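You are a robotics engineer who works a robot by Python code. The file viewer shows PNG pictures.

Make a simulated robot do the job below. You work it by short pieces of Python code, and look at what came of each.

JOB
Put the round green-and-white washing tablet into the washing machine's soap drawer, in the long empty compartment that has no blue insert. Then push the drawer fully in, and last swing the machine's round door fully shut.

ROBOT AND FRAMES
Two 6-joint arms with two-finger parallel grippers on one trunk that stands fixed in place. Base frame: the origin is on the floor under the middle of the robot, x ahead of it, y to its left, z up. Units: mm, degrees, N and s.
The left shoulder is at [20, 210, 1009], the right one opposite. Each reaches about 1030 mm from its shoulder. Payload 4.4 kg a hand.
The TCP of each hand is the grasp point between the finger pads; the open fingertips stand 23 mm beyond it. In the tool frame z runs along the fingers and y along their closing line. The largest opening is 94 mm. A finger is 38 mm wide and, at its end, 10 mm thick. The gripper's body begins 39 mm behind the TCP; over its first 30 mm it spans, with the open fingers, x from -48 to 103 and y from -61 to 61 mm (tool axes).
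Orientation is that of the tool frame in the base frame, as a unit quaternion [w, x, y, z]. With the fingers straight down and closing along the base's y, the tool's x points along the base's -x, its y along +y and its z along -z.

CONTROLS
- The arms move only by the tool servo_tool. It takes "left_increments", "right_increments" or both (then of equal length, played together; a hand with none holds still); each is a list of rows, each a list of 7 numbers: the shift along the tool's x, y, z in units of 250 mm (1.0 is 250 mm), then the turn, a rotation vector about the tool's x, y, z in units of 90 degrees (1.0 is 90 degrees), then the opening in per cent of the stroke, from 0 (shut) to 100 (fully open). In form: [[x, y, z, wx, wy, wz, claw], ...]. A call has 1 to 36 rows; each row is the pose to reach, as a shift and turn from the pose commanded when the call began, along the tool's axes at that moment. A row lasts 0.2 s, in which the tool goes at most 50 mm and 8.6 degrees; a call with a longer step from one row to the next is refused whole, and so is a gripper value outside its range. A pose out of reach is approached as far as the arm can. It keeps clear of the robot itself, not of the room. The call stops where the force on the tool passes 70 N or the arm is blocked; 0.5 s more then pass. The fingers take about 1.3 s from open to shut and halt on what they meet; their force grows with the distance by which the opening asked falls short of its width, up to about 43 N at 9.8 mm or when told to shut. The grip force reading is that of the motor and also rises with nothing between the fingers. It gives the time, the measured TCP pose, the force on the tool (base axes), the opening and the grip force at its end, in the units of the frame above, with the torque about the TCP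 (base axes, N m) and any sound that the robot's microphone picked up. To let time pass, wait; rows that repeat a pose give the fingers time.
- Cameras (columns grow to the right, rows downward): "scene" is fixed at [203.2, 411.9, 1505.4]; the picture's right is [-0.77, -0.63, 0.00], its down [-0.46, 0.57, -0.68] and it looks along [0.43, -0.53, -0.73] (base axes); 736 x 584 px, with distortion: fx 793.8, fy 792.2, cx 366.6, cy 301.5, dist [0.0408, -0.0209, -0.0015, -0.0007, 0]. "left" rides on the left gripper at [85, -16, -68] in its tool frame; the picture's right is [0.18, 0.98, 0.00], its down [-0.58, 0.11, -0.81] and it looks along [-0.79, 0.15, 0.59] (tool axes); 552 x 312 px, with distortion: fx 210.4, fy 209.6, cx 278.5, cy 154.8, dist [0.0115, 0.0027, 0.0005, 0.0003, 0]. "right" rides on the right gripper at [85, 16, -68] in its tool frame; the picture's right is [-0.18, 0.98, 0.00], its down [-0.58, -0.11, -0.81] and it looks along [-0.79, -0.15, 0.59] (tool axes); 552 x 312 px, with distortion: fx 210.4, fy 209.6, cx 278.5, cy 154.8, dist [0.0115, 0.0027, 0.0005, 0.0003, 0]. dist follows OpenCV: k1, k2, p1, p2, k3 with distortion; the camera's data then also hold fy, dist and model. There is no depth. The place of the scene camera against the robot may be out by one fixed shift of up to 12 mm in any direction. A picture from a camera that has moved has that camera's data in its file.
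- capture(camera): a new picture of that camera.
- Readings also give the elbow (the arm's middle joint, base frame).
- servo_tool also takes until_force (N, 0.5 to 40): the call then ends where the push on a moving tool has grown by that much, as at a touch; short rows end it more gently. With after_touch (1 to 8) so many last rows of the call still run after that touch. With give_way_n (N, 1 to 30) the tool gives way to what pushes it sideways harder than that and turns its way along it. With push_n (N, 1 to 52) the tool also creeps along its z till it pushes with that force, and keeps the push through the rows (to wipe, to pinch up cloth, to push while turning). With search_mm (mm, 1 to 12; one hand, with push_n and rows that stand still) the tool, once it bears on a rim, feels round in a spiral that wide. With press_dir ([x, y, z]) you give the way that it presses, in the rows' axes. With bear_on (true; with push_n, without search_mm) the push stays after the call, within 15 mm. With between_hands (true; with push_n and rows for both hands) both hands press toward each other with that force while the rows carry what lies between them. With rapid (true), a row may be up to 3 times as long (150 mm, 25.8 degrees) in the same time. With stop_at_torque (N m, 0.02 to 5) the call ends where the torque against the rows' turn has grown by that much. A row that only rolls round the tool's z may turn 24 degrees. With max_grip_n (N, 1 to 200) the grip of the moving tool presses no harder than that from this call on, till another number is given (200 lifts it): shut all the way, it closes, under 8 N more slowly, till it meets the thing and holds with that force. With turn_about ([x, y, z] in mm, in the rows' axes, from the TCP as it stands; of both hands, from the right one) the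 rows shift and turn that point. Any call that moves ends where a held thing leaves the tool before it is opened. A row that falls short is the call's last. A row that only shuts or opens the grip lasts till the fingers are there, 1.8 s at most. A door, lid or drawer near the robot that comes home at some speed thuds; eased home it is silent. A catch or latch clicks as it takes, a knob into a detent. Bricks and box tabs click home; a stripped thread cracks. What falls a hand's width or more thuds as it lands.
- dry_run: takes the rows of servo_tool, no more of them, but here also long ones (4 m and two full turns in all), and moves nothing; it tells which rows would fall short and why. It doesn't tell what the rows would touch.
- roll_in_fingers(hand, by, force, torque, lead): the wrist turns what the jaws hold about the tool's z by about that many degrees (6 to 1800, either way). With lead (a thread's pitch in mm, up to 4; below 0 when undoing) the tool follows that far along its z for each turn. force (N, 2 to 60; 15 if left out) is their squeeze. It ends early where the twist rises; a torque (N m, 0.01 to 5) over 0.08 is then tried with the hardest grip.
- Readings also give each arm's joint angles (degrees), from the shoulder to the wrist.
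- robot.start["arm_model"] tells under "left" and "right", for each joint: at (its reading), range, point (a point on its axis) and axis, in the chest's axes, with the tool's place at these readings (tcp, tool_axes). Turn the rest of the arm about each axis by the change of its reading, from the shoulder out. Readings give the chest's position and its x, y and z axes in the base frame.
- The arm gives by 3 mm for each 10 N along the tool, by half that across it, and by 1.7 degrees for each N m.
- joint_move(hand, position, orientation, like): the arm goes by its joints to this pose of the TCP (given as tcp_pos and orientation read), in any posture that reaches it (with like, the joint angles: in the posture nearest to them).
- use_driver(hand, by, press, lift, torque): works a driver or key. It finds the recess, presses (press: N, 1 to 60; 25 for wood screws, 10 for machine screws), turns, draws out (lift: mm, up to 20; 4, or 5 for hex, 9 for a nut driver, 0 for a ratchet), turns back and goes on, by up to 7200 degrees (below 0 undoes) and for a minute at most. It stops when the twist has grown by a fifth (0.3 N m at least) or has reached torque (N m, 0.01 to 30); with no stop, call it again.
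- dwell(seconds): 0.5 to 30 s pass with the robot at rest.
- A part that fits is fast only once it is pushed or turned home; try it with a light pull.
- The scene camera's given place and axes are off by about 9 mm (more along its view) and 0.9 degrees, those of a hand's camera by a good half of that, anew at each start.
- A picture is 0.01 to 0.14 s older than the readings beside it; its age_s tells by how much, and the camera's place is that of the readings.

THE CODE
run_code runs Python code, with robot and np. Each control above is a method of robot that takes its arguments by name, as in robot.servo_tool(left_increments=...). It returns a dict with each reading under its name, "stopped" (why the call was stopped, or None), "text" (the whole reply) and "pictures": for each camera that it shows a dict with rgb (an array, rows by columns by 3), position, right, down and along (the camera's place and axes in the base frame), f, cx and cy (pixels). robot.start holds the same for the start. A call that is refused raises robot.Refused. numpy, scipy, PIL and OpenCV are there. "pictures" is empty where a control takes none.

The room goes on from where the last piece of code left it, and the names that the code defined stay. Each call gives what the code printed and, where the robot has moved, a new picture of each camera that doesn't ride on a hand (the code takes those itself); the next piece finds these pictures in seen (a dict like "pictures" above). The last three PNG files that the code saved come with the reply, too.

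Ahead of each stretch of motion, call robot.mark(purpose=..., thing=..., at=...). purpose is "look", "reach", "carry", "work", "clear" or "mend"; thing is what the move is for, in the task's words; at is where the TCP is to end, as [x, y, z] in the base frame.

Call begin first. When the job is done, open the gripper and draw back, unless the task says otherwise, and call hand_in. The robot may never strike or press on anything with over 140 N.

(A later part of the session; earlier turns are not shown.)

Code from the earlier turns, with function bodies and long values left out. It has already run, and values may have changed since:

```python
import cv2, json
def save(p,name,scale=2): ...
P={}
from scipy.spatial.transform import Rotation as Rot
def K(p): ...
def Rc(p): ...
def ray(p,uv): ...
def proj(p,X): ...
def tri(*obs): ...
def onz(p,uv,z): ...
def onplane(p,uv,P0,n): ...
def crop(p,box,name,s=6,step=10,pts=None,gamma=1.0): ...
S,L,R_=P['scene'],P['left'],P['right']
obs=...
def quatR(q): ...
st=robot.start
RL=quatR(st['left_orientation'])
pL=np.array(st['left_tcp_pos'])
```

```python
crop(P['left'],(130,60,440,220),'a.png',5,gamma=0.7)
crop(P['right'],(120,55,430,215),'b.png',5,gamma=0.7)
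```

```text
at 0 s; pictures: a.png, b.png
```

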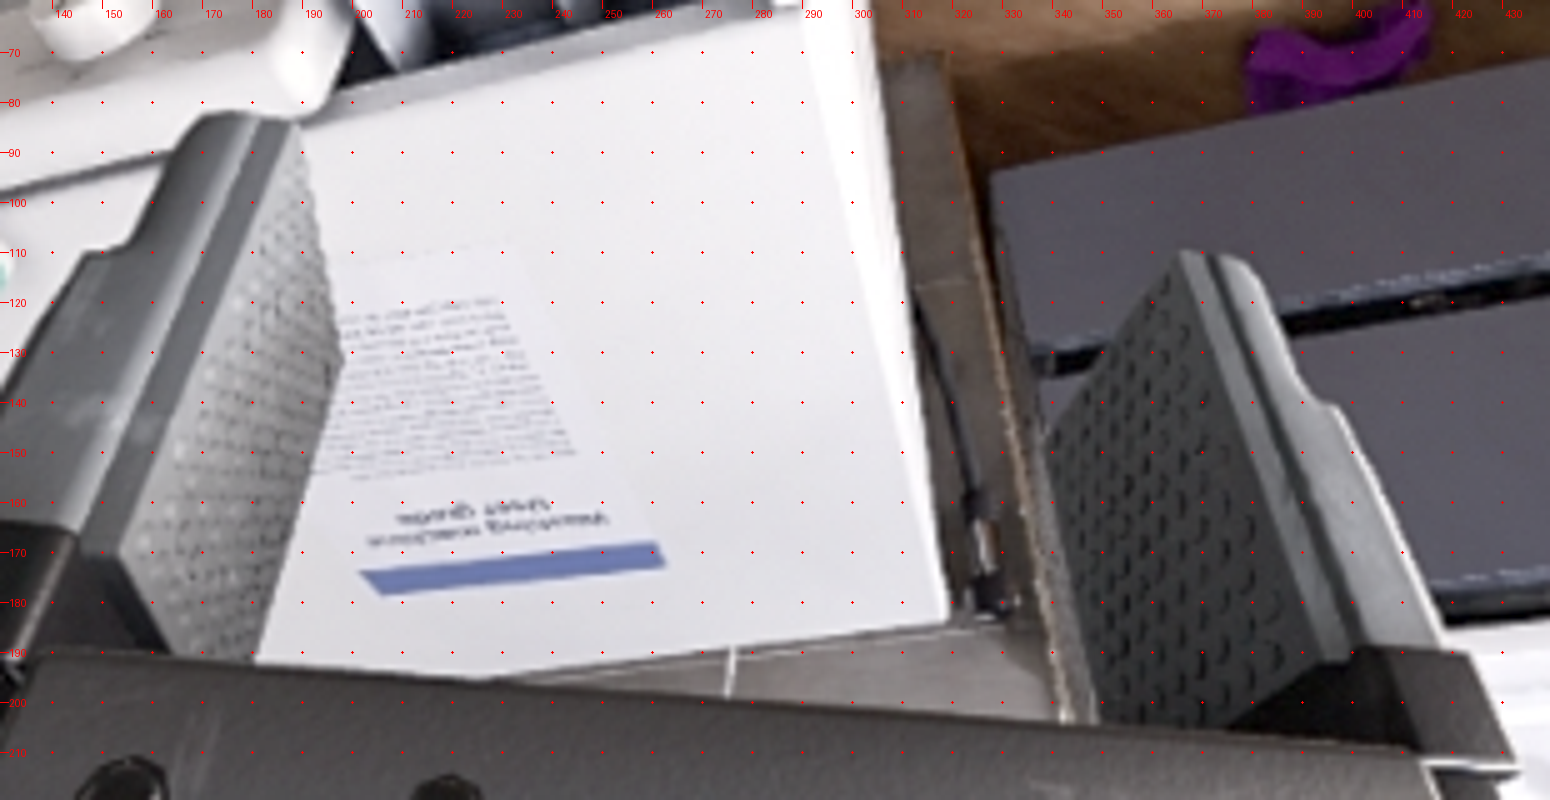

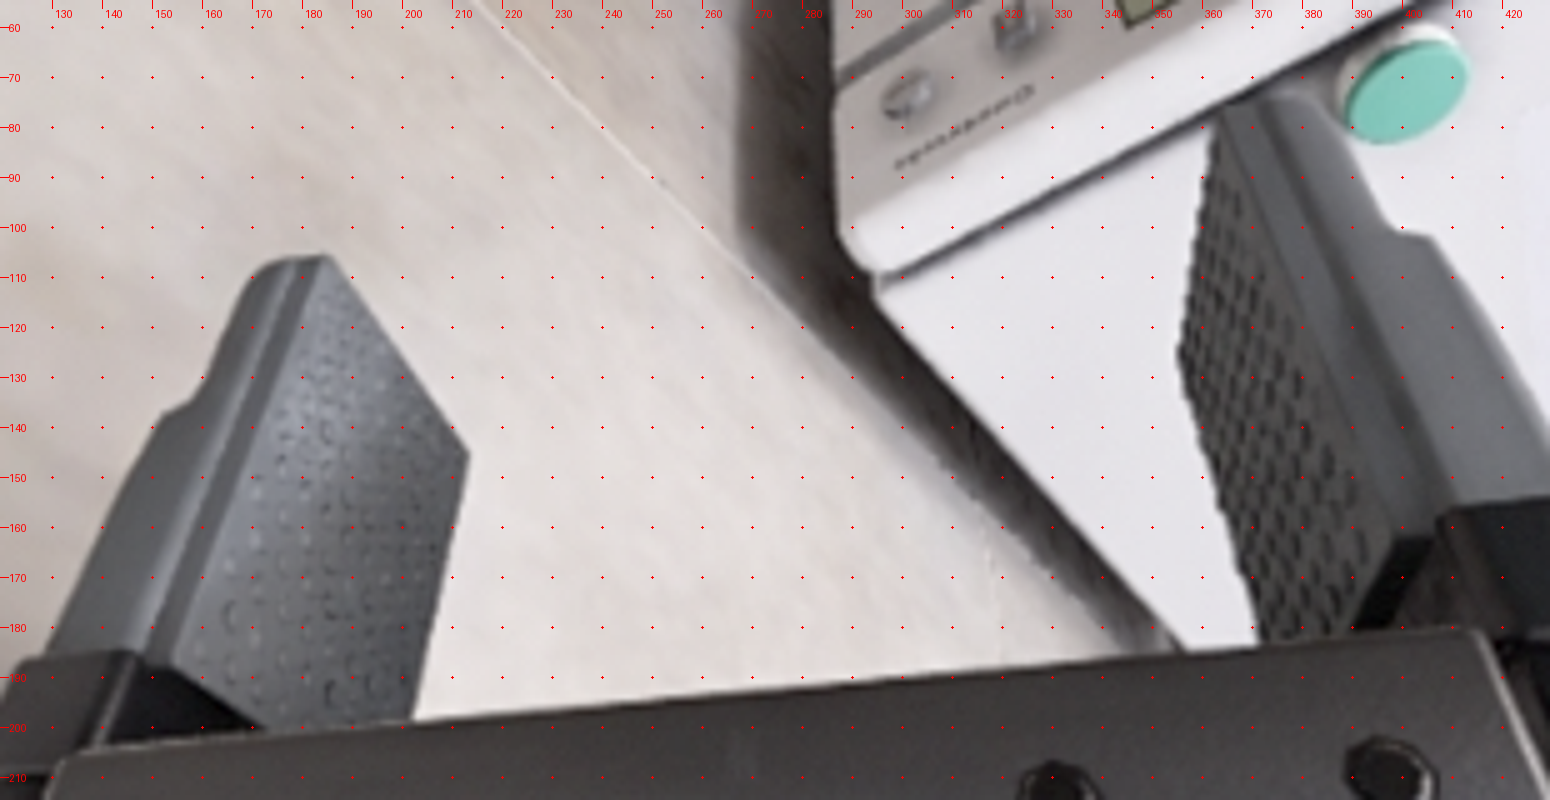

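```python
from scipy.optimize import least_squares
def corr(p,d):
    q=dict(p);R0=Rc(p);R1=R0@Rot.from_rotvec(np.radians(d[3:6])).as_matrix()
    q['position']=np.array(p['position'])+R0@d[:3];q['right'],q['down'],q['along']=R1.T;return q
RR=quatR(st['right_orientation']);pR=np.array(st['right_tcp_pos'])
def gpts(g):
    w,zt,zp,xs,y1,y2,zs,xb,yb,zb,h=g
    return {'a':(w,-h,zt),'b':(-w,-h,zt),'c':(w,h,zt),'d':(-w,h,zt),'e':(w,-h,zp),'f':(w,h,zp),'s1':(xs,-y1,zs),'s2':(xs,-y2,zs),'s3':(xs,y2,zs),'s4':(xs,y1,zs),'b1':(xb,-yb,zb),'b2':(xb,yb,zb)}
g0=np.array([17,23,-23,22,43,25,-47,21,53,-39,47.]);gs=np.array([2,.7,5,10,10,10,10,10,10,1.5,.4])
gL={'a':(188.8,84.2),'b':(198.4,131.8),'c':(366,109.8),'d':(337.5,148),'e':(153.3,171),'f':(393.5,192.3),'s1':(153.7,219),'s2':(218.5,222),'s3':(355,230),'s4':(404.5,233),'b1':(137,190),'b2':(413,209)}
gR={'a':(185,105.6),'b':(213.5,145.3),'c':(363,76),'d':(355,125),'e':(153.3,188),'f':(398.5,162),'s1':(141.5,228),'s2':(192,224.5),'s3':(331.3,214),'s4':(397.5,209.7),'b1':(132,205.5),'b2':(414.5,180.3)}
gS={'a':(241,147.3),'b':(217,126),'c':(128.8,193.8),'s4':(123,112.3),'s3':(147,103.4),'s2':(202.3,83),'b2':(115.3,126.3)}
views={'scene':('scene',S),'left':('left',L),'right':('right',R_)}
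gobs=[('left',pL,RL,gL),('right',pR,RR,gR),('scene',pL,RL,gS)]
obs.pop('post',None)
def BA(verbose=True):
    names=list(obs)
    X0=np.array([tri(*[(views[c][1],uv) for c,uv in obs[k].items()])[0] for k in names])
    def unpack(x):
        d={'scene':x[0:6],'left':x[6:12],'right':x[12:18]}
        return d,x[18:29],dict(zip(names,x[29:].reshape(-1,3)))
    def res(x,show=False):
        d,g,X=unpack(x);r=[]
        C={v:corr(p,d[c]) for v,(c,p) in views.items()}
        r+=list(d['scene']/[7,7,10,.6,.6,.6])+list(d['left']/[3,3,4,.35,.35,.35])+list(d['right']/[3,3,4,.35,.35,.35])+list((g-g0)/gs)
        G=gpts(g)
        for v,p0,R0,o in gobs:
            e=proj(C[v],[p0+R0@np.array(G[k]) for k in o])-np.array(list(o.values()))
            if show: print(v,e.round(1).tolist())
            r+=list(e.ravel()/(1.2 if views[v][0]=='scene' else .9))
        for k in names:
            for c,uv in obs[k].items():
                e=proj(C[c],X[k])[0]-uv; r+=list(e/.6)
                if show and np.abs(e).max()>1: print(k,c,e.round(1))
        zs=[X[k][2] for k in ['stripe1','stripe2','W','paperBL','add']]
        r+=list((zs-np.mean(zs))/.5)
        r+=[(X['dispTL'][2]-X['dispTR'][2])/.5,(X['dispBL'][2]-X['dispBR'][2])/.5]
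        r+=extra(C,X)
        return np.array(r)
    s=least_squares(res,np.r_[np.zeros(18),g0,X0.ravel()],loss='soft_l1',f_scale=2,x_scale='jac')
    d,g,X=unpack(s.x)
    if verbose:
        res(s.x,True);print({k:v.round(2) for k,v in d.items()},g.round(1),s.cost)
        sd=np.sqrt(np.diag(np.linalg.inv(s.jac.T@s.jac)))[29:].reshape(-1,3)
        for k,e in zip(names,sd): print(k,X[k].round(1),e.round(1))
    return d,g,X
def extra(C,X): return []
D,g,X=BA()
Sc,Lc,Rcc=corr(S,D['scene']),corr(L,D['left']),corr(R_,D['right'])
```

```text
left [[0.2, -0.3], [-0.5, -0.1], [-1.6, -0.1], [1.0, -0.1], [0.1, 0.2], [0.8, -0.4], [-0.0, 0.0], [-0.0, 0.3], [-0.2, -0.2], [-0.4, -0.3], [0.2, -0.2], [0.4, 1.0]]
right [[0.2, -0.4], [-0.3, -0.5], [-0.3, 0.2], [0.1, 1.3], [0.1, -0.4], [0.1, 0.3], [-0.2, 0.3], [-0.3, -0.1], [-0.1, 0.2], [0.1, -0.1], [0.5, 0.0], [0.1, -0.4]]
scene [[-1.0, -0.1], [-0.0, -0.2], [0.7, -0.9], [-0.1, 0.1], [-0.1, 0.2], [0.3, 0.3], [0.1, 0.4]]
{'scene': array([ 2.1 ,  8.18,  4.6 , -0.08,  0.73, -0.12]), 'left': array([ 1.85, -1.46, -3.  , -0.13,  0.03,  0.24]), 'right': array([ 0.71,  1.46,  0.45, -0.04,  0.25,  0.32])} [ 17.9  23.  -28.1  24.8  39.2  21.5 -47.2  24.5  46.7 -38.6  47.3] 14.60004666058448
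tab [ 843.7 -254.8  848.4] [2.  1.3 2.3]
dispTL [ 795.  -271.   807.5] [1.9 1.2 2.3]
dispBL [ 794.4 -270.7  776.8] [2.  1.3 2.5]
dispTR [ 807.  -334.   807.5] [2.  1.4 2.4]
dispBR [ 806.7 -334.6  776.8] [2.1 1.4 2.5]
blueA [716.2 -53.5 780.1] [3.2 2.8 5.2]
blueB [704.9   7.3 780.3] [2.7 2.1 4.7]
stripe1 [1113.5   26.2  834.6] [4.1 1.8 3.1]
stripe2 [1146.7   29.3  834.7] [4.9 2.1 3.1]
W [1090.5   -0.   834.9] [3.9 1.7 3.1]
knobmark [ 755.1 -173.9  792.1] [4.8 5.4 7. ]
paperBL [855.7  -6.1 834.7] [2.6 1.5 3.1]
add [892.6 -24.  834.8] [2.8 1.6 3.1]
at 0 s; pictures: none, as the robot has not moved
```

```python
# machine yaw from seam on top
a=onz(Rcc,(297,111),833);b=onz(Rcc,(505,3),833);print(a,b,np.degrees(np.arctan2(a[0]-b[0],b[1]-a[1])))
a=onz(Sc,(340,115.5),833);b=onz(Sc,(243,217),833);print(a,b,np.degrees(np.arctan2(a[0]-b[0],b[1]-a[1])))
a=onz(Lc,(52,117.3),833);b=onz(Lc,(160,91.3),833);print(a,b,np.degrees(np.arctan2(a[0]-b[0],b[1]-a[1])))
a=onz(Sc,(165,350),785);b=onz(Sc,(267,394.5),785);print(a,b,np.degrees(np.arctan2(a[1]-b[1],a[0]-b[0])))
a=onz(Sc,(0,286.5),815);b=onz(Sc,(127,343.5),815);print(a,b,np.degrees(np.arctan2(a[1]-b[1],a[0]-b[0])))
th=np.radians(10.8);U=np.array([np.cos(th),np.sin(th),0]);V=np.array([-np.sin(th),np.cos(th),0]);Z=np.array([0,0,1.])
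M=np.array([U,V,Z])
def m(X): return (M@np.array(X,float)).round(1)
def b_(x): return M.T@np.array(x,float)
for k in X: print(k,m(X[k]))
for z in [780,785,790]:
    print(z)
    for n,uvs in [('leftwall',[(165,350),(267,394.5)]),('mid',[(192,299.5),(301,344.5)]),('right',[(228,256.5),(337,298)])]:
        print(' S',n,[m(onz(Sc,uv,z)) for uv in uvs])
    for n,uvs in [('leftwall',[(265.5,1),(277,46)]),('mid',[(216,1),(242.5,62)]),('right',[(166,1),(208.5,72)])]:
        print(' L',n,[m(onz(Lc,uv,z)) for uv in uvs])
for uv in [(287.5,129.5),(315,127.5)]: print(onz(Sc,uv,847))
```

```text
[ 861.9 -448.3  833. ] [ 799.8 -124.5  833. ] 10.856647143496629
[ 838.  -330.7  833. ] [789.1 -83.5 833. ] 11.189535262571338
[ 861.9 -440.3  833. ] [ 803.4 -148.4  833. ] 11.3325790260081
[736.9 102.  785. ] [602.9  73.9 785. ] 11.843397314398542
[935.2 171.8 815. ] [753.5 135.2 815. ] 11.388743675365127
tab [ 781.  -408.4  848.4]
dispTL [ 730.2 -415.2  807.5]
dispBL [ 729.6 -414.8  776.8]
dispTR [ 730.1 -479.3  807.5]
dispBR [ 729.7 -479.8  776.8]
blueA [ 693.5 -186.7  780.1]
blueB [ 693.8 -124.9  780.3]
stripe1 [1098.7 -182.9  834.6]
stripe2 [1131.8 -186.1  834.7]
W [1071.2 -204.4  834.9]
knobmark [ 709.2 -312.3  792.1]
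paperBL [ 839.4 -166.4  834.7]
add [ 872.3 -190.8  834.8]
780
 S leftwall [array([746.3, -40.8, 780. ]), array([608.5, -43.3, 780. ])]
 S mid [array([ 766.9, -120.3,  780. ]), array([ 612.8, -122.7,  780. ])]
 S right [array([ 771.9, -204.2,  780. ]), array([ 612.5, -207.5,  780. ])]
 L leftwall [array([676.9, -38.7, 780. ]), array([755.3, -38.8, 780. ])]
 L mid [array([ 656.3, -120.7,  780. ]), array([ 769.9, -118.8,  780. ])]
 L right [array([ 635.9, -203.3,  780. ]), array([ 773.3, -201. ,  780. ])]
785
 S leftwall [array([743. , -37.9, 785. ]), array([606.1, -40.4, 785. ])]
 S mid [array([ 763.5, -116.9,  785. ]), array([ 610.4, -119.2,  785. ])]
 S right [array([ 768.5, -200.1,  785. ]), array([ 610.1, -203.5,  785. ])]
 L leftwall [array([675.4, -38.1, 785. ]), array([752.9, -38.2, 785. ])]
 L mid [array([ 655. , -119.1,  785. ]), array([ 767.3, -117.2,  785. ])]
 L right [array([ 634.8, -200.7,  785. ]), array([ 770.8, -198.4,  785. ])]
790
 S leftwall [array([739.6, -35. , 790. ]), array([603.8, -37.5, 790. ])]
 S mid [array([ 760.1, -113.5,  790. ]), array([ 608. , -115.8,  790. ])]
 S right [array([ 765. , -196.1,  790. ]), array([ 607.7, -199.5,  790. ])]
 L leftwall [array([673.9, -37.5, 790. ]), array([750.4, -37.6, 790. ])]
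 L mid [array([ 653.8, -117.5,  790. ]), array([ 764.8, -115.7,  790. ])]
 L right [array([ 633.9, -198.2,  790. ]), array([ 768.1, -195.9,  790. ])]
[ 858.7 -242.7  847. ]
[ 832.6 -270.6  847. ]
at 0 s; pictures: none, as the robot has not moved
```

```python
th=np.radians(11.4);U=np.array([np.cos(th),np.sin(th),0]);V=np.array([-np.sin(th),np.cos(th),0])
M=np.array([U,V,Z])
def onv(p,uv,v): return m(onplane(p,uv,V*v,V))
def onu(p,uv,u): return m(onplane(p,uv,U*u,U))
for k in X: print(k,m(X[k]))
z=786
for n,uvs in [('leftwall',[(165,350),(267,394.5)]),('mid',[(192,299.5),(301,344.5)]),('right',[(228,256.5),(337,298)])]:
    print(' S',n,[m(onz(Sc,uv,z)) for uv in uvs])
for n,uvs in [('leftwall',[(265.5,1),(277,46)]),('mid',[(216,1),(242.5,62)]),('right',[(166,1),(208.5,72)])]:
    print(' L',n,[m(onz(Lc,uv,z)) for uv in uvs])
print('wall bottom',onv(Sc,(172,381),-44),onv(Sc,(257,420),-44))
print('floor right',onv(Sc,(235,288),-206),onv(Sc,(258,298),-206))
print('floor mid',onv(Sc,(230,342),-123),onv(Sc,(280,364),-123))
print('post',[m(onz(Sc,uv,832)) for uv in [(131.5,330),(137.5,324.5),(152.5,330.5),(147.5,336.5)]])
print('ledge',[onv(Sc,uv,-19) for uv in [(149.5,390.5),(165,396.5),(178.5,400)]])
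for z in (825,830,835):
  print('front top',[m(onz(Sc,uv,z)) for uv in [(268,390),(278.5,393.5),(355,275.5),(363,279.5)]])
print('front bot',onv(Sc,(284,447.5),-22))
print('panel',[m(onz(Sc,uv,830)) for uv in [(240,224),(259,232)]], onu(Sc,(262.5,265),726))
print('handle',[onu(Sc,uv,582) for uv in [(305.5,401.5),(346,343)]],[onu(Sc,uv,568) for uv in [(316.5,406),(357.5,346.5)]])
print('top edge',[m(onz(Sc,uv,833)) for uv in [(140,318),(230,229)]],[m(onz(Lc,uv,833)) for uv in [(200,83),(280,63)]])
```

```text
tab [ 776.7 -416.5  848.4]
dispTL [ 725.8 -422.8  807.5]
dispBL [ 725.2 -422.4  776.8]
dispTR [ 725.1 -486.9  807.5]
dispBR [ 724.7 -487.4  776.8]
blueA [ 691.5 -194.   780.1]
blueB [ 692.5 -132.2  780.3]
stripe1 [1096.7 -194.4  834.6]
stripe2 [1129.8 -197.9  834.7]
W [1069.  -215.6  834.9]
knobmark [ 705.9 -319.7  792.1]
paperBL [ 837.7 -175.1  834.7]
add [ 870.3 -199.9  834.8]
 S leftwall [array([741.8, -45.1, 786. ]), array([605.2, -46.1, 786. ])]
 S mid [array([ 761.6, -124.3,  786. ]), array([ 608.6, -125. ,  786. ])]
 S right [array([ 765.6, -207.3,  786. ]), array([ 607.5, -209.1,  786. ])]
 L leftwall [array([674.7, -45. , 786. ]), array([752. , -45.9, 786. ])]
 L mid [array([ 653.5, -125.6,  786. ]), array([ 765.5, -124.9,  786. ])]
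 L right [array([ 632.5, -206.8,  786. ]), array([ 768.1, -206. ,  786. ])]
wall bottom [743.4 -44.  727.5] [623.  -44.  727.4]
floor right [ 761.4 -206.   730.9] [ 725.5 -206.   729.5]
floor mid [ 712.8 -123.   734. ] [ 640.2 -123.   732.9]
post [array([761.2, -24.3, 832. ]), array([760.5, -33.8, 832. ]), array([740.6, -34.5, 832. ]), array([740.1, -25. , 832. ])]
ledge [array([756.7, -19. , 730. ]), array([733.5, -19. , 732.9]), array([712.9, -19. , 739.2])]
front top [array([589.3, -29. , 825. ]), array([577.3, -30.2, 825. ]), array([ 588.1, -219.7,  825. ]), array([ 576.7, -218.2,  825. ])]
front top [array([587., -26., 830.]), array([575. , -27.3, 830. ]), array([ 585.8, -215.3,  830. ]), array([ 574.5, -213.9,  830. ])]
front top [array([584.7, -23.1, 835. ]), array([572.9, -24.3, 835. ]), array([ 583.5, -211. ,  835. ]), array([ 572.2, -209.5,  835. ])]
front bot [572.4 -22.  736.9]
panel [array([ 755.2, -227.7,  830. ]), array([ 726.3, -226.3,  830. ])] [ 726.  -224.8  773.9]
handle [array([582. , -85.6, 739.1]), array([ 582. , -184.4,  740.5])] [array([568. , -86.8, 737.9]), array([ 568. , -188.4,  737.4])]
top edge [array([763.4, -42.1, 833. ]), array([ 758.8, -211.4,  833. ])] [array([ 761.5, -211.5,  833. ]), array([761.4, -42.5, 833. ])]
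at 0 s; pictures: none, as the robot has not moved
```

```python
gray=cv2.cvtColor(S['rgb'],cv2.COLOR_RGB2GRAY)
mask=(gray<110).astype(np.uint8)
n,lab=cv2.connectedComponents(mask);mk=(lab==lab[470,380]).astype(np.uint8)
cs,_=cv2.findContours(mk,cv2.RETR_EXTERNAL,cv2.CHAIN_APPROX_NONE);c=max(cs,key=len)[:,0].astype(float)[::6]
print(c.min(0),c.max(0))
rays=np.array([ray(Sc,uv)[1] for uv in c]);o=Sc['position']
for zc in (400,430,460,490):
    def f(x):
        C=np.array([x[0],x[1],zc]);n=np.array([np.cos(x[2]),np.sin(x[2]),0])
        Q=o+rays*(((C-o)@n)/(rays@n))[:,None]
        return np.linalg.norm(Q-C,axis=1)-x[3]
    s=least_squares(f,[550,-50,np.radians(130),150])
    print(zc,m([s.x[0],s.x[1],zc]),np.degrees(s.x[2]),180-(np.degrees(s.x[2])-11.4),s.x[3],np.abs(s.fun).mean())
# porthole and recess
hole={'S':[(316,280),(325,274),(337,271),(345,274.5),(349,280)],'L':[(167,7),(155,14),(146,22),(141.3,31),(144,36.5),(152,38.7),(165,37.5),(178,33.5)],'R':[(334,0.5)]}
rec={'S':[(292,275),(310,256),(330,242),(350,235.7),(362,240),(370,252),(374,275),(373,300)],'L':[(140,10),(125,27),(118,40),(122,46),(135,48.5),(150,48)],'R':[(301,2),(303,11),(310,16),(322,16.5),(340,13),(355,7)]}
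cam={'S':Sc,'L':Lc,'R':Rcc}
for nm,o_ in (('hole',hole),('rec',rec)):
    def f(x):
        r=[]
        for k,uvs in o_.items():
            t=np.linspace(0,2*np.pi,1500)
            Q=proj(cam[k],np.c_[np.full_like(t,x[0]),x[1]+x[3]*np.cos(t),x[2]+x[3]*np.sin(t)]@M)
            for uv in uvs:
                i=np.argmin(np.linalg.norm(Q[:-1]-uv,axis=1));tt=Q[i+1]-Q[i];tt/=np.linalg.norm(tt);e=uv-Q[i]
                r.append(tt[0]*e[1]-tt[1]*e[0])
        return r
    s=least_squares(f,[725,-318,450,150 if nm=='hole' else 220],diff_step=1e-4)
    print(nm,s.x.round(1),np.abs(s.fun).mean())
```

```text
[284. 425.] [499. 533.]
400 [ 521.5 -215.6  400. ] 131.22464667184752 60.17535332815248 164.27405973521923 1.337416318506352
430 [ 514.8 -199.7  430. ] 131.22464773424875 60.17535226575126 159.779425647924 1.3008239528900114
460 [ 508.1 -183.8  460. ] 131.22464753714956 60.17535246285044 155.2847913459053 1.2642314347518722
490 [ 501.5 -167.9  490. ] 131.22464705920808 60.175352940791925 150.7901570010041 1.22763888629125
hole [ 734.5 -315.8  450.7  170.8] 0.22707943485254042
rec [ 724.  -290.1  437.7  261.9] 0.5377145338670375
at 0 s; pictures: none, as the robot has not moved
```

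```python
zc=451
def f(x):
    C=np.array([x[0],x[1],zc]);n=np.array([np.cos(x[2]),np.sin(x[2]),0])
    Q=o+rays*(((C-o)@n)/(rays@n))[:,None]
    return np.linalg.norm(Q-C,axis=1)-x[3]
s=least_squares(f,[550,-50,np.radians(130),150],loss='cauchy',f_scale=1)
print(s.fun.round(1));print(m([s.x[0],s.x[1],zc]),180-(np.degrees(s.x[2])-11.4),s.x[3])
Cd=np.array([s.x[0],s.x[1],zc]);nd=np.array([np.cos(s.x[2]),np.sin(s.x[2]),0]);ed=np.cross(Z,nd)
print(Cd,nd,ed)
t=np.linspace(0,2*np.pi,60)
def circ(r,a): return Cd+a*nd+r*(np.outer(np.cos(t),ed)+np.outer(np.sin(t),Z))
pts=np.vstack([proj(Sc,circ(s.x[3],0)),proj(Sc,circ(228,-20)),proj(Sc,circ(228,-40))])
crop(S,(210,350,570,584),'a.png',4,pts=pts)
for uv in [(535,463),(523,505)]:
    for a in (0,-10):
        q=onplane(Sc,uv,Cd+a*nd,nd)-Cd;print(a,q@ed,q[2])
for uv in [(538.5,486),(529,516)]:
    for a in (20,30,40):
        q=onplane(Sc,uv,Cd+a*nd,nd)-Cd;print(a,q@ed,q[2])
crop(S,(370,200,736,584),'b.png',3,gamma=0.5,step=20)
print(m(onz(Sc,(550,450),0)),m(onz(Sc,(630,482),0)),m(onz(Sc,(468,445),0)))
```

```text
[-0.4 -1.2 -1.6 -1.5 -1.  -0.1 -0.9  0.9 -0.9 -0.1  1.3  1.5  2.4  4.1
  3.8  3.9  3.3  3.1  3.3  2.4  1.9  1.9  1.2  1.6  1.1  0.9  0.1  0.5
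 -0.4 -0.5  0.4 -0.8 -1.3 -1.2 -0.3 -2.1 -3.3 -0.4 -0.3  0.4 -1.8  0.
 -0.9 -1.3 -1.  -0.  -1.7  0.5  0.4  0.9 -0.4 -0.7  0.  -0.3  0.7  0.1
  0.4  1.3  1.1  1.4  2.   1.7  2.   1.9  2.8  2.8  2.2  0.8  0.1  0.1
 -1.4 -0.2 -0.6 -0.5  0.  -1.2 -2.1 -2.5 -2.5 -2.  -1.2]
[ 509.7 -188.7  451. ] 60.07999072482235 156.34772943199246
[536.91753139 -84.24977681 451.        ] [-0.66026399  0.7510336   0.        ] [-0.7510336  -0.66026399  0.        ]
0 205.24637513331632 45.89999999999998
-10 209.99207263666133 29.100000000000023
0 207.02411255782692 -77.89999999999998
-10 211.7607331004888 -96.80000000000001
20 211.63412878412504 15.199999999999989
30 206.68127512310326 33.10000000000002
40 201.72842146208149 51.0
20 212.34885453820254 -75.60000000000002
30 207.32089751749976 -56.19999999999999
40 202.36804385647798 -36.69999999999999
[ 340.6 -663.9    0. ] [ 165.7 -667.6    0. ] [ 504.2 -591.6    0. ]
at 0 s; pictures: a.png, b.png
```

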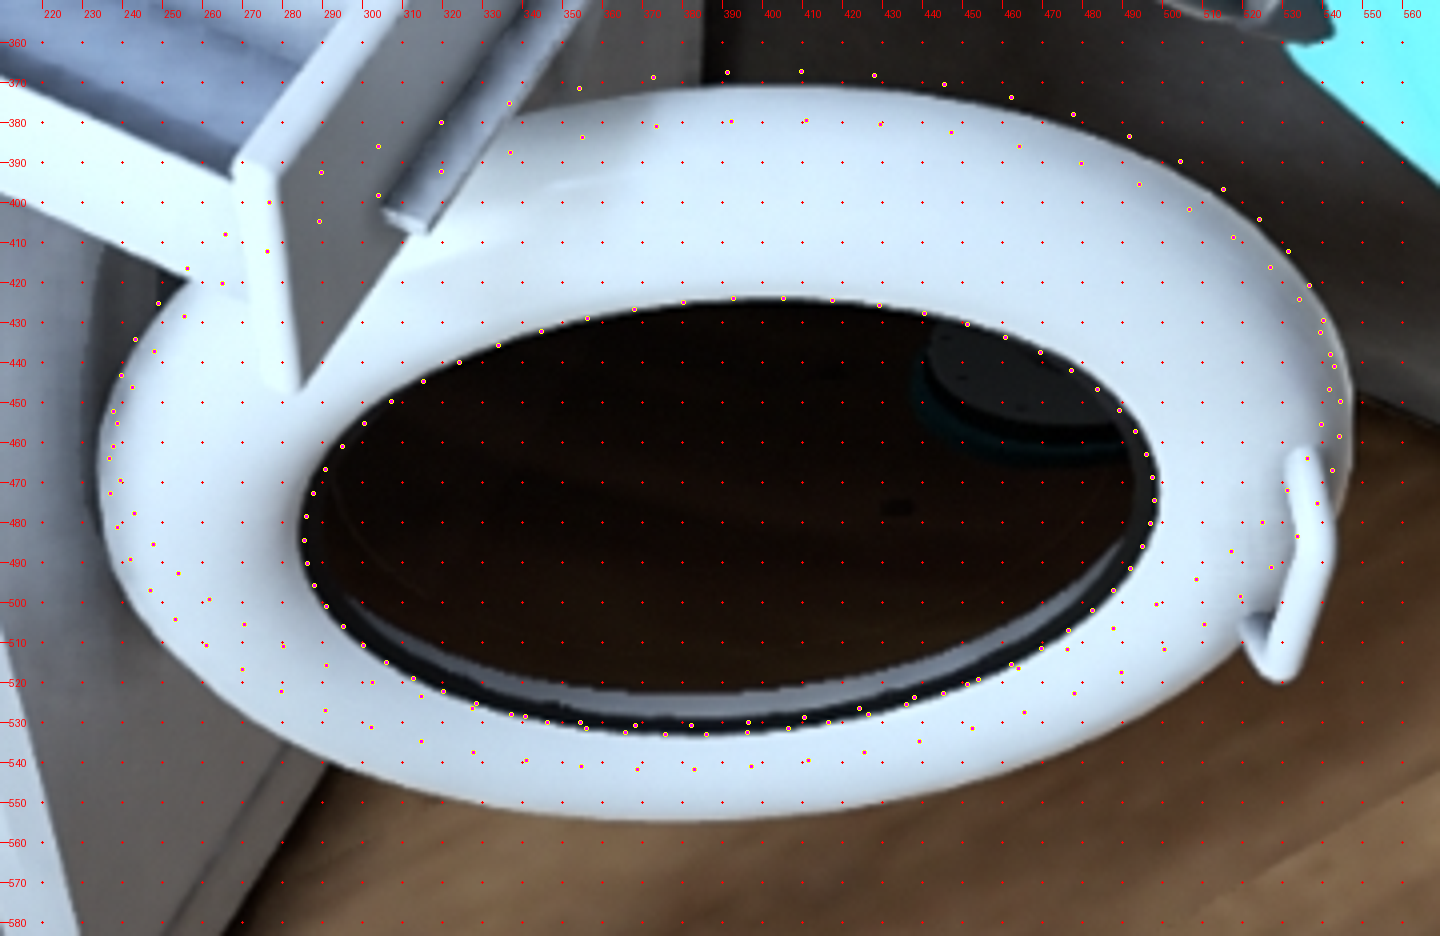

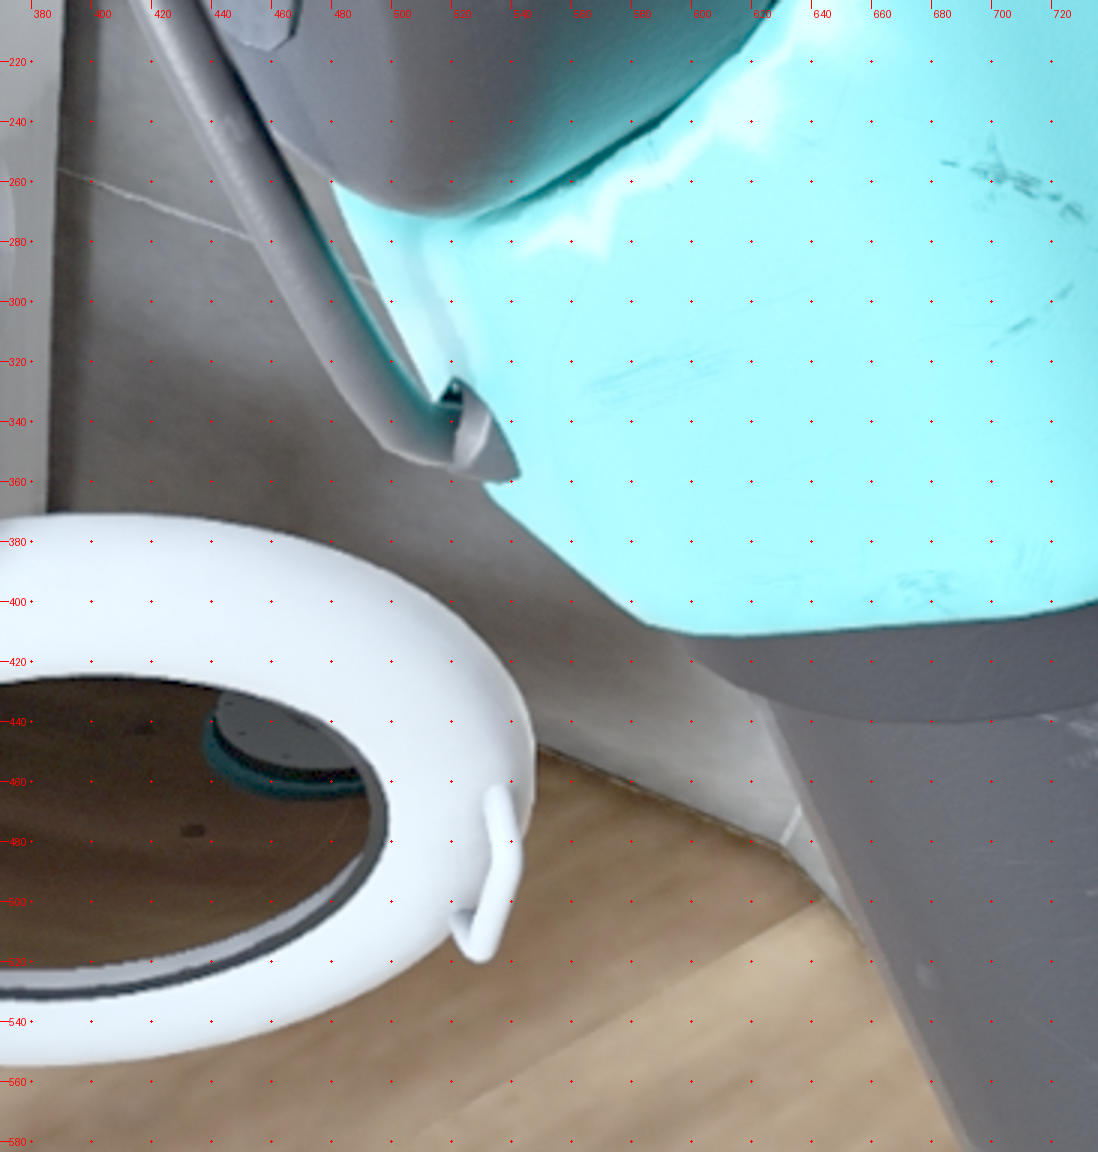

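```python
from scipy.spatial.transform import Slerp
from scipy.interpolate import CubicSpline
AM=st['arm_model'];CH=np.array(st['chest position'])
def fk(h,q):
    a=AM[h];Rt=np.eye(3);t=np.zeros(3);pts=[]
    for i in range(7):
        p=np.array(a['point'][i]);pts.append(Rt@p+t+CH)
        if i==2: continue
        Ri=Rot.from_rotvec(np.array(a['axis'][i])*np.radians(q[i]-a['at'][i])).as_matrix()
        t=t+Rt@(p-Ri@p);Rt=Rt@Ri
    return Rt@np.array(a['tcp'])+t+CH,Rt@np.array(a['tool_axes']).T,np.array(pts)
def ik(h,p,Rm,q0):
    idx=[0,1,3,4,5,6]
    def f(x):
        q=np.zeros(7);q[idx]=x;pp,RR_,_=fk(h,q)
        return np.r_[pp-p,200*Rot.from_matrix(Rm.T@RR_).as_rotvec()]
    s=least_squares(f,np.array(q0)[idx]);q=np.zeros(7);q[idx]=s.x
    return q,np.linalg.norm(s.fun)
def ori(yaw,tilt=0):
    # yaw (machine frame): heading of the tool's -x side; tilt leans the fingers toward that heading
    return Rot.from_euler('z',np.radians(yaw)+th).as_matrix()@Rot.from_euler('y',-np.radians(tilt)).as_matrix()@np.diag([-1.,1,-1])
def segd(a,b,c,d):
    t=np.linspace(0,1,40)[:,None];A=a+(b-a)*t;B=c+(d-c)*t
    return np.linalg.norm(A[:,None]-B[None],axis=2).min()
q=st['right_joint angles'];Rposes={}
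for n,p,Rm in [('grasp',(776.7,-416.5,860),ori(-25)),('over',(670,-85,850),ori(-90)),('in',(670,-85,756),ori(-90)),('out',(600,-95,880),ori(-70,10)),('pre',(520,-120,800),ori(-30,30)),('pushed',(700,-120,800),ori(-30,30)),('door0',(350,-205,585),ori(-60,40)),('door1',(645,-465,585),ori(0,40))]:
    q,e=ik('right',b_(p),Rm,q);pts=fk('right',q)[2];Rposes[n]=(b_(p),pts);print(n,q.round(0),round(e,1),'elbow',m(pts[3]),'wrist',m(pts[5]))
for pl in [pL,(600,165,1205),(627,112,1240),(590,130,1230),(627,190,1139),(560,150,1200)]:
    pl=np.array(pl,float);ql,e=ik('left',pl,RL,st['left_joint angles']);pts=fk('left',ql)[2]
    tip=pl+RL@np.array([0,-52,23])
    print(pl,ql.round(0),'elbow',pts[3].round(0),'camdist',np.linalg.norm(pts[3]-Sc['position']).round(0),proj(Sc,[pts[3],pl]).round(0).tolist())
    print('    ',{n:(round(min(segd(tip,pts[5],v[1][5],v[1][4]),segd(tip,pts[5],v[1][5],v[1][3]))),round(np.linalg.norm(pts[3]-v[1][3]))) for n,v in Rposes.items()})
```

```text
grasp [ -2.  70.   0.  42. -21.  70.  24.] 0.0 elbow [ 417.7 -322.7 1127.9] wrist [ 776.7 -416.5 1037. ]
over [-26.  61.   0.  85. -25.  47. 124.] 0.0 elbow [ 376.5 -176.8 1254.5] wrist [ 670.  -85. 1027.]
in [-23.  68.   0.  85. -30.  39. 127.] 0.0 elbow [ 406.3 -171.5 1197. ] wrist [670. -85. 933.]
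out [-29.  52.   0. 104. -43.  43. 124.] 0.0 elbow [ 333.1 -185.7 1314.6] wrist [ 589.5  -66.1 1054.3]
pre [ -19.   53.    0.  132. -122.   43.  156.] 0.0 elbow [ 353.7 -245.8 1287.7] wrist [443.4 -75.8 953.3]
pushed [-20.  62.   0. 101. -96.  36. 124.] 0.0 elbow [ 392.3 -217.6 1229.2] wrist [623.4 -75.8 953.3]
door0 [  -1.   84.    0.  138. -133.   82.  200.] 0.0 elbow [ 439.2 -296.  1022. ] wrist [ 293.1 -106.5  720.6]
door1 [  26.   72.    0.   79. -220.   13.  177.] 0.0 elbow [ 336.1 -511.7 1036.7] wrist [ 531.2 -465.   720.6]
[ 627.2  111.9 1138.8] [-24.  32.   0.  87. -19.  71.  18.] elbow [ 275.  232. 1402.] camdist 217.0 [[582.0, 5.0], [170.0, 133.0]]
     {'grasp': (289, 576), 'over': (49, 385), 'in': (93, 411), 'out': (61, 370), 'pre': (215, 436), 'pushed': (114, 434), 'door0': (308, 616), 'door1': (518, 777)}
[ 600.  165. 1205.] [-23.  25.   0.  86. -19.  78.  14.] elbow [ 234.  266. 1422.] camdist 168.0 [[720.0, 33.0], [118.0, 100.0]]
     {'grasp': (346, 627), 'over': (126, 436), 'in': (160, 464), 'out': (124, 417), 'pre': (254, 485), 'pushed': (187, 486), 'door0': (369, 667), 'door1': (585, 824)}
[ 627.  112. 1240.] [-27.  30.   0.  74. -18.  85.  16.] elbow [ 263.  226. 1410.] camdist 216.0 [[651.0, -23.0], [143.0, 5.0]]
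     {'grasp': (304, 579), 'over': (116, 386), 'in': (158, 415), 'out': (131, 369), 'pre': (254, 436), 'pushed': (184, 436), 'door0': (352, 621), 'door1': (557, 777)}
[ 590.  130. 1230.] [-27.  25.   0.  84. -18.  81.  17.] elbow [ 228.  251. 1427.] camdist 179.0 [[788.0, -12.0], [163.0, 48.0]]
     {'grasp': (318, 620), 'over': (109, 428), 'in': (144, 457), 'out': (113, 407), 'pre': (236, 475), 'pushed': (175, 478), 'door0': (349, 662), 'door1': (560, 815)}
[ 627.  190. 1139.] [-18.  28.   0.  89. -20.  70.  12.] elbow [ 264.  271. 1404.] camdist 181.0 [[541.0, 77.0], [86.0, 183.0]]
     {'grasp': (367, 613), 'over': (120, 423), 'in': (154, 447), 'out': (110, 410), 'pre': (257, 476), 'pushed': (169, 472), 'door0': (377, 650), 'door1': (589, 814)}
[ 560.  150. 1200.] [-25.  21.   0.  94. -19.  75.  18.] elbow [ 203.  273. 1436.] camdist 152.0 [[929.0, 34.0], [180.0, 120.0]]
     {'grasp': (334, 652), 'over': (110, 460), 'in': (136, 489), 'out': (100, 438), 'pre': (219, 506), 'pushed': (167, 510), 'door0': (345, 693), 'door1': (562, 844)}
at 0 s; pictures: none, as the robot has not moved
```

```python
last=dict(st)
def pose(h): return np.array(last[h+'_tcp_pos'],float),quatR(last[h+'_orientation'])
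def ease(n,acc=0.3):
    t=np.linspace(0,1,2001);v=np.minimum(1,np.minimum(t,1-t)/acc);v=np.sin(v*np.pi/2);s=np.cumsum(v);s/=s[-1]
    return np.interp(np.arange(1,n+1)/n,t,s)
def bez(cp,s):
    from scipy.special import comb
    cp=np.array(cp,float);k=len(cp)-1;t=np.linspace(0,1,500)
    B=np.array([comb(k,i)*t**i*(1-t)**(k-i) for i in range(k+1)]).T@cp
    l=np.r_[0,np.cumsum(np.linalg.norm(np.diff(B,axis=0),axis=1))]
    return np.array([np.interp(s*l[-1],l,B[:,i]) for i in range(3)]).T
def slerp(R0,R1,s): return Slerp([0,1],Rot.from_matrix([R0,R1]))(np.clip(s,0,1)).as_matrix()
def rows(h,ps,Rs,ws,base=None):
    p0,R0=base or pose(h);ws=np.broadcast_to(ws,len(ps))
    return [[*map(float,R0.T@(p-p0)/250),*map(float,Rot.from_matrix(R0.T@Rm).as_rotvec()/(np.pi/2)),float(w)] for p,Rm,w in zip(ps,Rs,ws)]
def steps(rw):
    a=np.vstack([np.zeros(6),np.array(rw)[:,:6]]);d=np.diff(a,axis=0)
    return (np.linalg.norm(d[:,:3],axis=1).max()*250).round(1),(np.linalg.norm(d[:,3:],axis=1).max()*90).round(1)
def go(**k):
    global last
    r=robot.servo_tool(**k);last.update(r)
    print('stopped',r['stopped']);print(r['text']);print('R machine',m(last['right_tcp_pos']));return r
n=13;s=ease(n)
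p0,R0=pose('right');hov=np.array([843.7,-254.8,912.]);Rg=ori(-30)
rr=rows('right',bez([p0,hov+[-15,-10,85],hov],s),slerp(R0,Rg,s),100+(70-100)*np.minimum(1,s*1.5))
l0,Rl0=pose('left');lt=np.array([585,152,1240.])
rl=rows('left',bez([l0,lt],s),[Rl0]*n,100)
print(steps(rr),steps(rl))
d=robot.dry_run(left_increments=rl,right_increments=rr);print(d['text'])
```

```text
(np.float64(31.2), np.float64(0.5)) (np.float64(11.5), np.float64(0.0))
every row is in reach
at 0 s; pictures: scene
```

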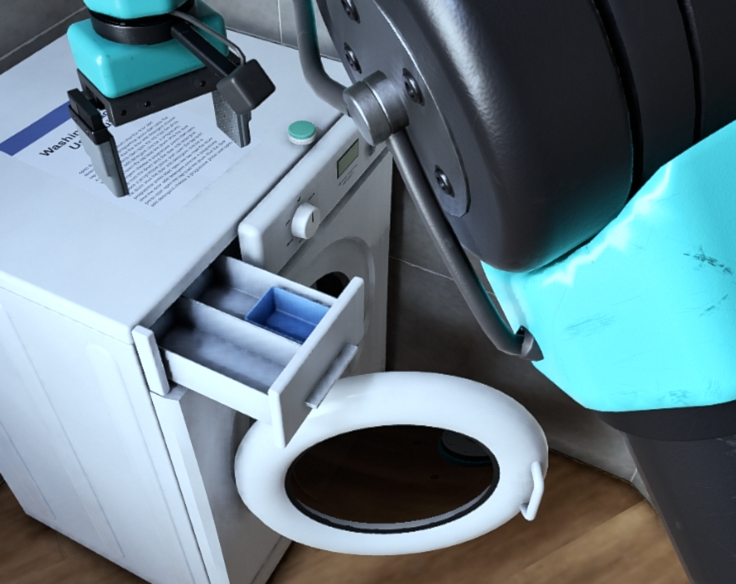

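```python
robot.mark(purpose="reach",thing="washing tablet",at=[844,-255,861])
r=go(left_increments=rl,right_increments=rr)
def snap():
    return {c:robot.capture(camera=c)['pictures'][c] for c in ['scene','left','right']}
P1=snap();st1=dict(last)
crop(P1['right'],(130,0,430,190),'a.png',5)
save(P1['left'],'b.png',2);save(P1['scene'],'c.png',2)
```

```text
stopped None
t: 3.1
left_tcp_pos: [584.9, 152.5, 1239.2]
left_orientation: [0.0, 0.121, 0.993, -0.001]
left_contact_force: [-0.7, 0.6, -0.3]
left_ft_torque: [-0.01, 0.04, -0.01]
left_width: 94.3
left_grip_force: 0.1
left_joint angles: [-25.3, 23.1, 0.0, 84.3, -18.2, 81.9, 15.5]
left_elbow: [218.1, 263.3, 1431.3]
right_tcp_pos: [843.3, -255.3, 912.3]
right_orientation: [-0.002, 0.16, 0.987, 0.001]
right_contact_force: [0.6, -0.1, -0.7]
right_ft_torque: [-0.03, 0.0, 0.04]
right_width: 66.7
right_grip_force: 0.1
right_joint angles: [-3.6, 67.8, 0.0, 39.5, -20.7, 75.1, 27.9]
right_elbow: [464.1, -232.8, 1147.3]
left joints allow a turn about the tool's z of: [180.0, -150.0]
right joints allow a turn about the tool's z of: [140.0, -200.0]
chest position: [0.0, -0.1, 1008.5]
chest axes: [[1.0, 0.0, -0.0001], [0.0, 1.0, 0.0], [0.0001, 0.0, 1.0]]
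R machine [ 776.2 -416.9  912.3]
at 3 s; pictures: scene, a.png, b.png, c.png
```

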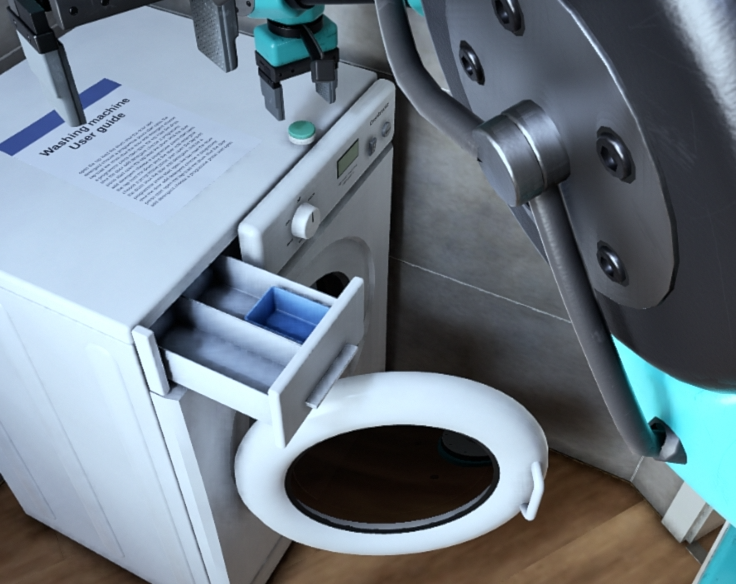

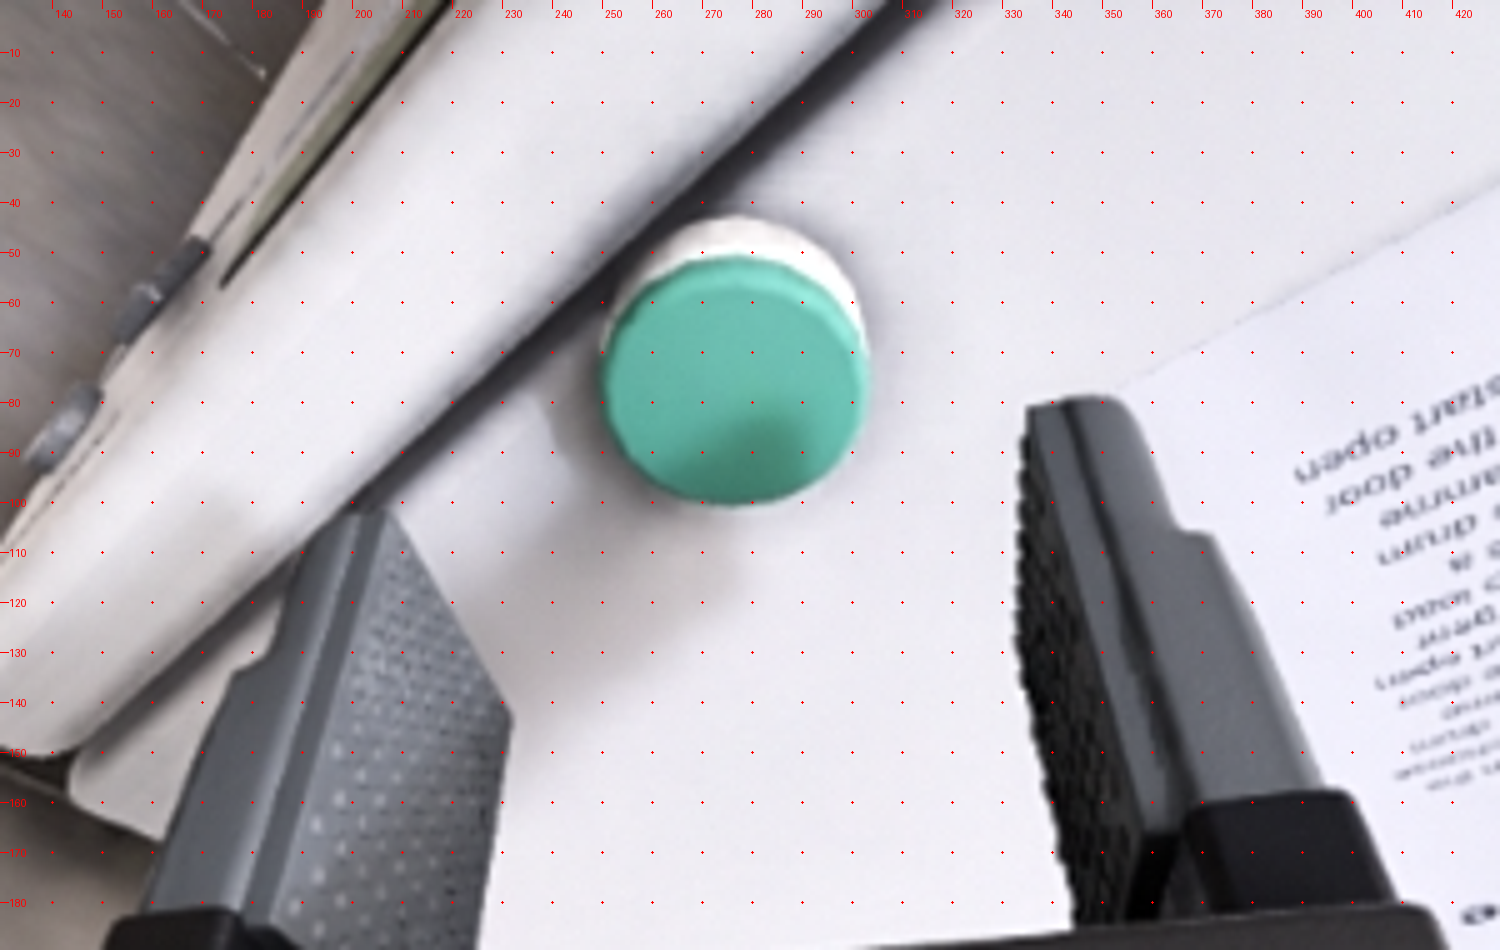

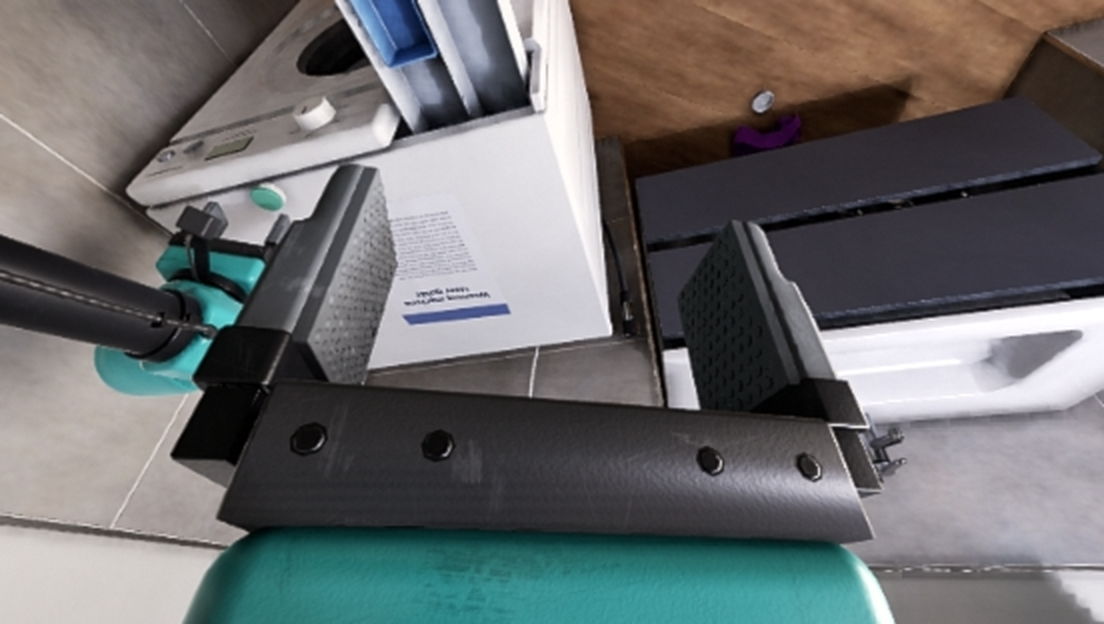

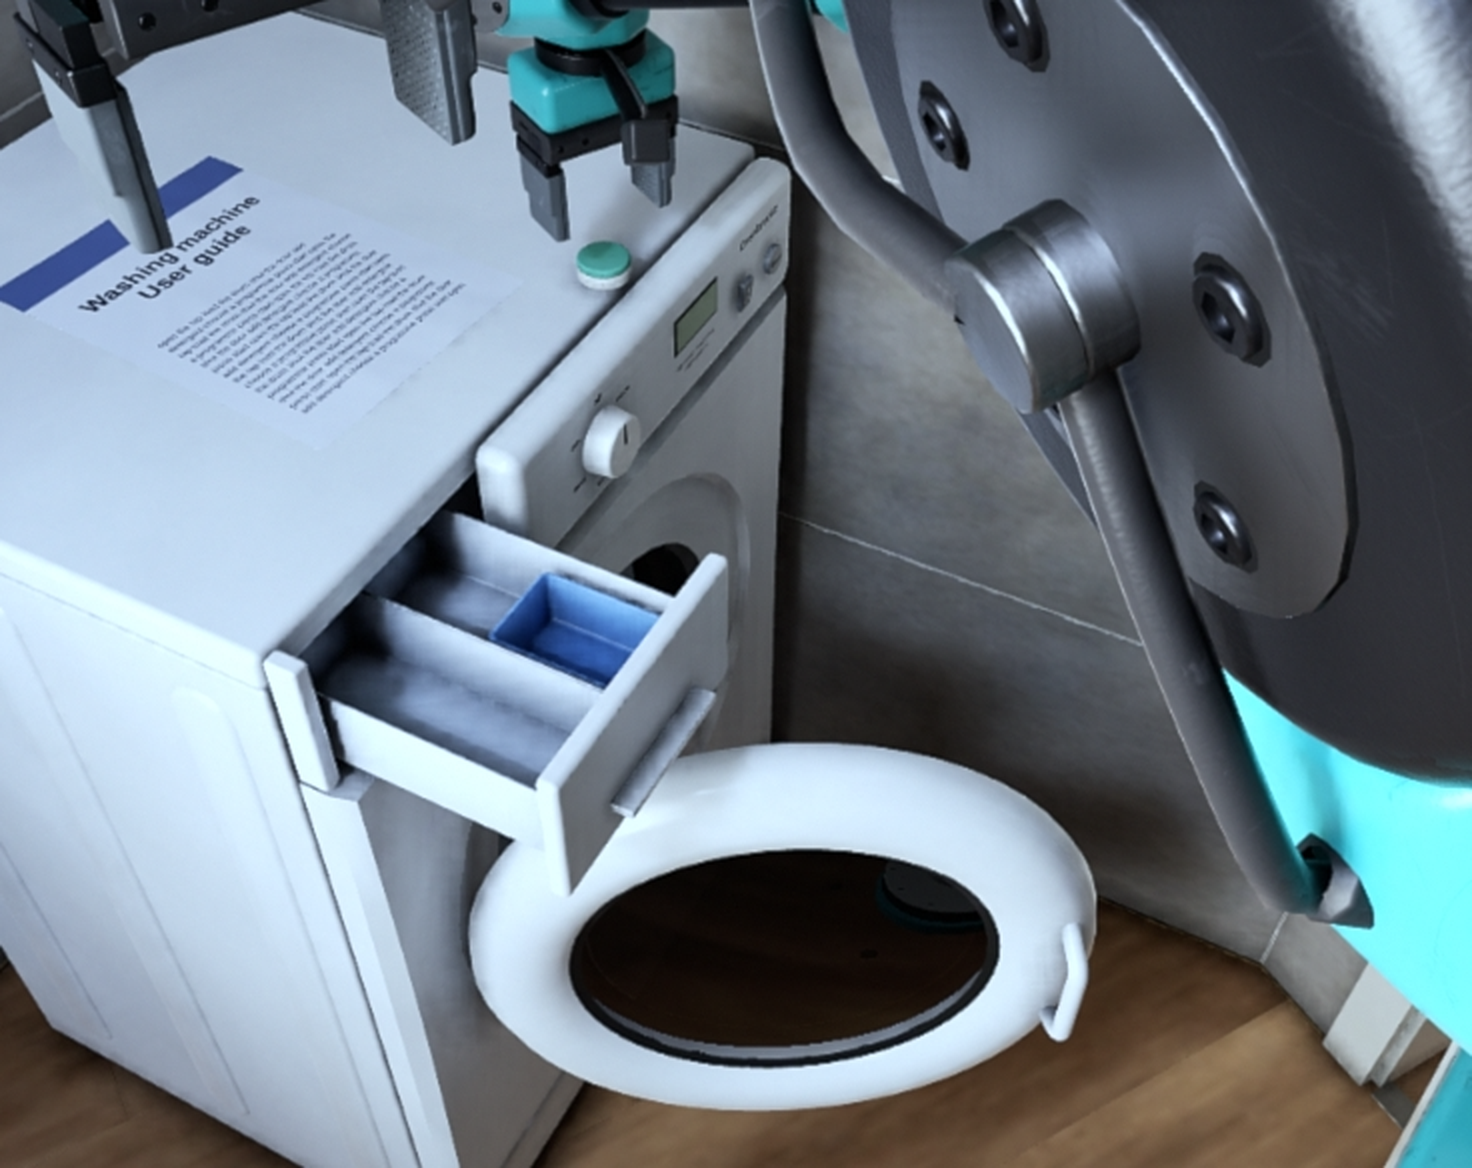

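```python
R1c=corr(P1['right'],D['right']);L1c=corr(P1['left'],D['left'])
print(proj(R1c,X['tab']),tri((R1c,(276.7,78.7)),(Sc,(301.3,128.3)),(Lc,(120.7,112.5)),(Rcc,(400.7,73.2))))
p1,R1=pose('right')
tips=[p1+R1@np.array([a*17.9,b*33.5,23]) for a in (1,-1) for b in (1,-1)]
crop(P1['scene'],(240,30,360,160),'a.png',8,pts=proj(Sc,tips))
t=np.linspace(0,2*np.pi,30)
cc=lambda c,r,z:np.c_[c[0]+r*np.cos(t),c[1]+r*np.sin(t),np.full_like(t,z)]
crop(P1['right'],(230,0,552,190),'b.png',5,pts=proj(R1c,np.vstack([cc(X['tab'],18,848.4),cc(X['tab'],19,835.5)]+[X[k] for k in ('W','stripe1','add')])))
```

```text
[[275.31974609  74.92887221]] (array([ 844.6, -255.1,  848.2]), [2.0, 0.5, 1.1, 1.0])
at 3 s; pictures: a.png, b.png
```

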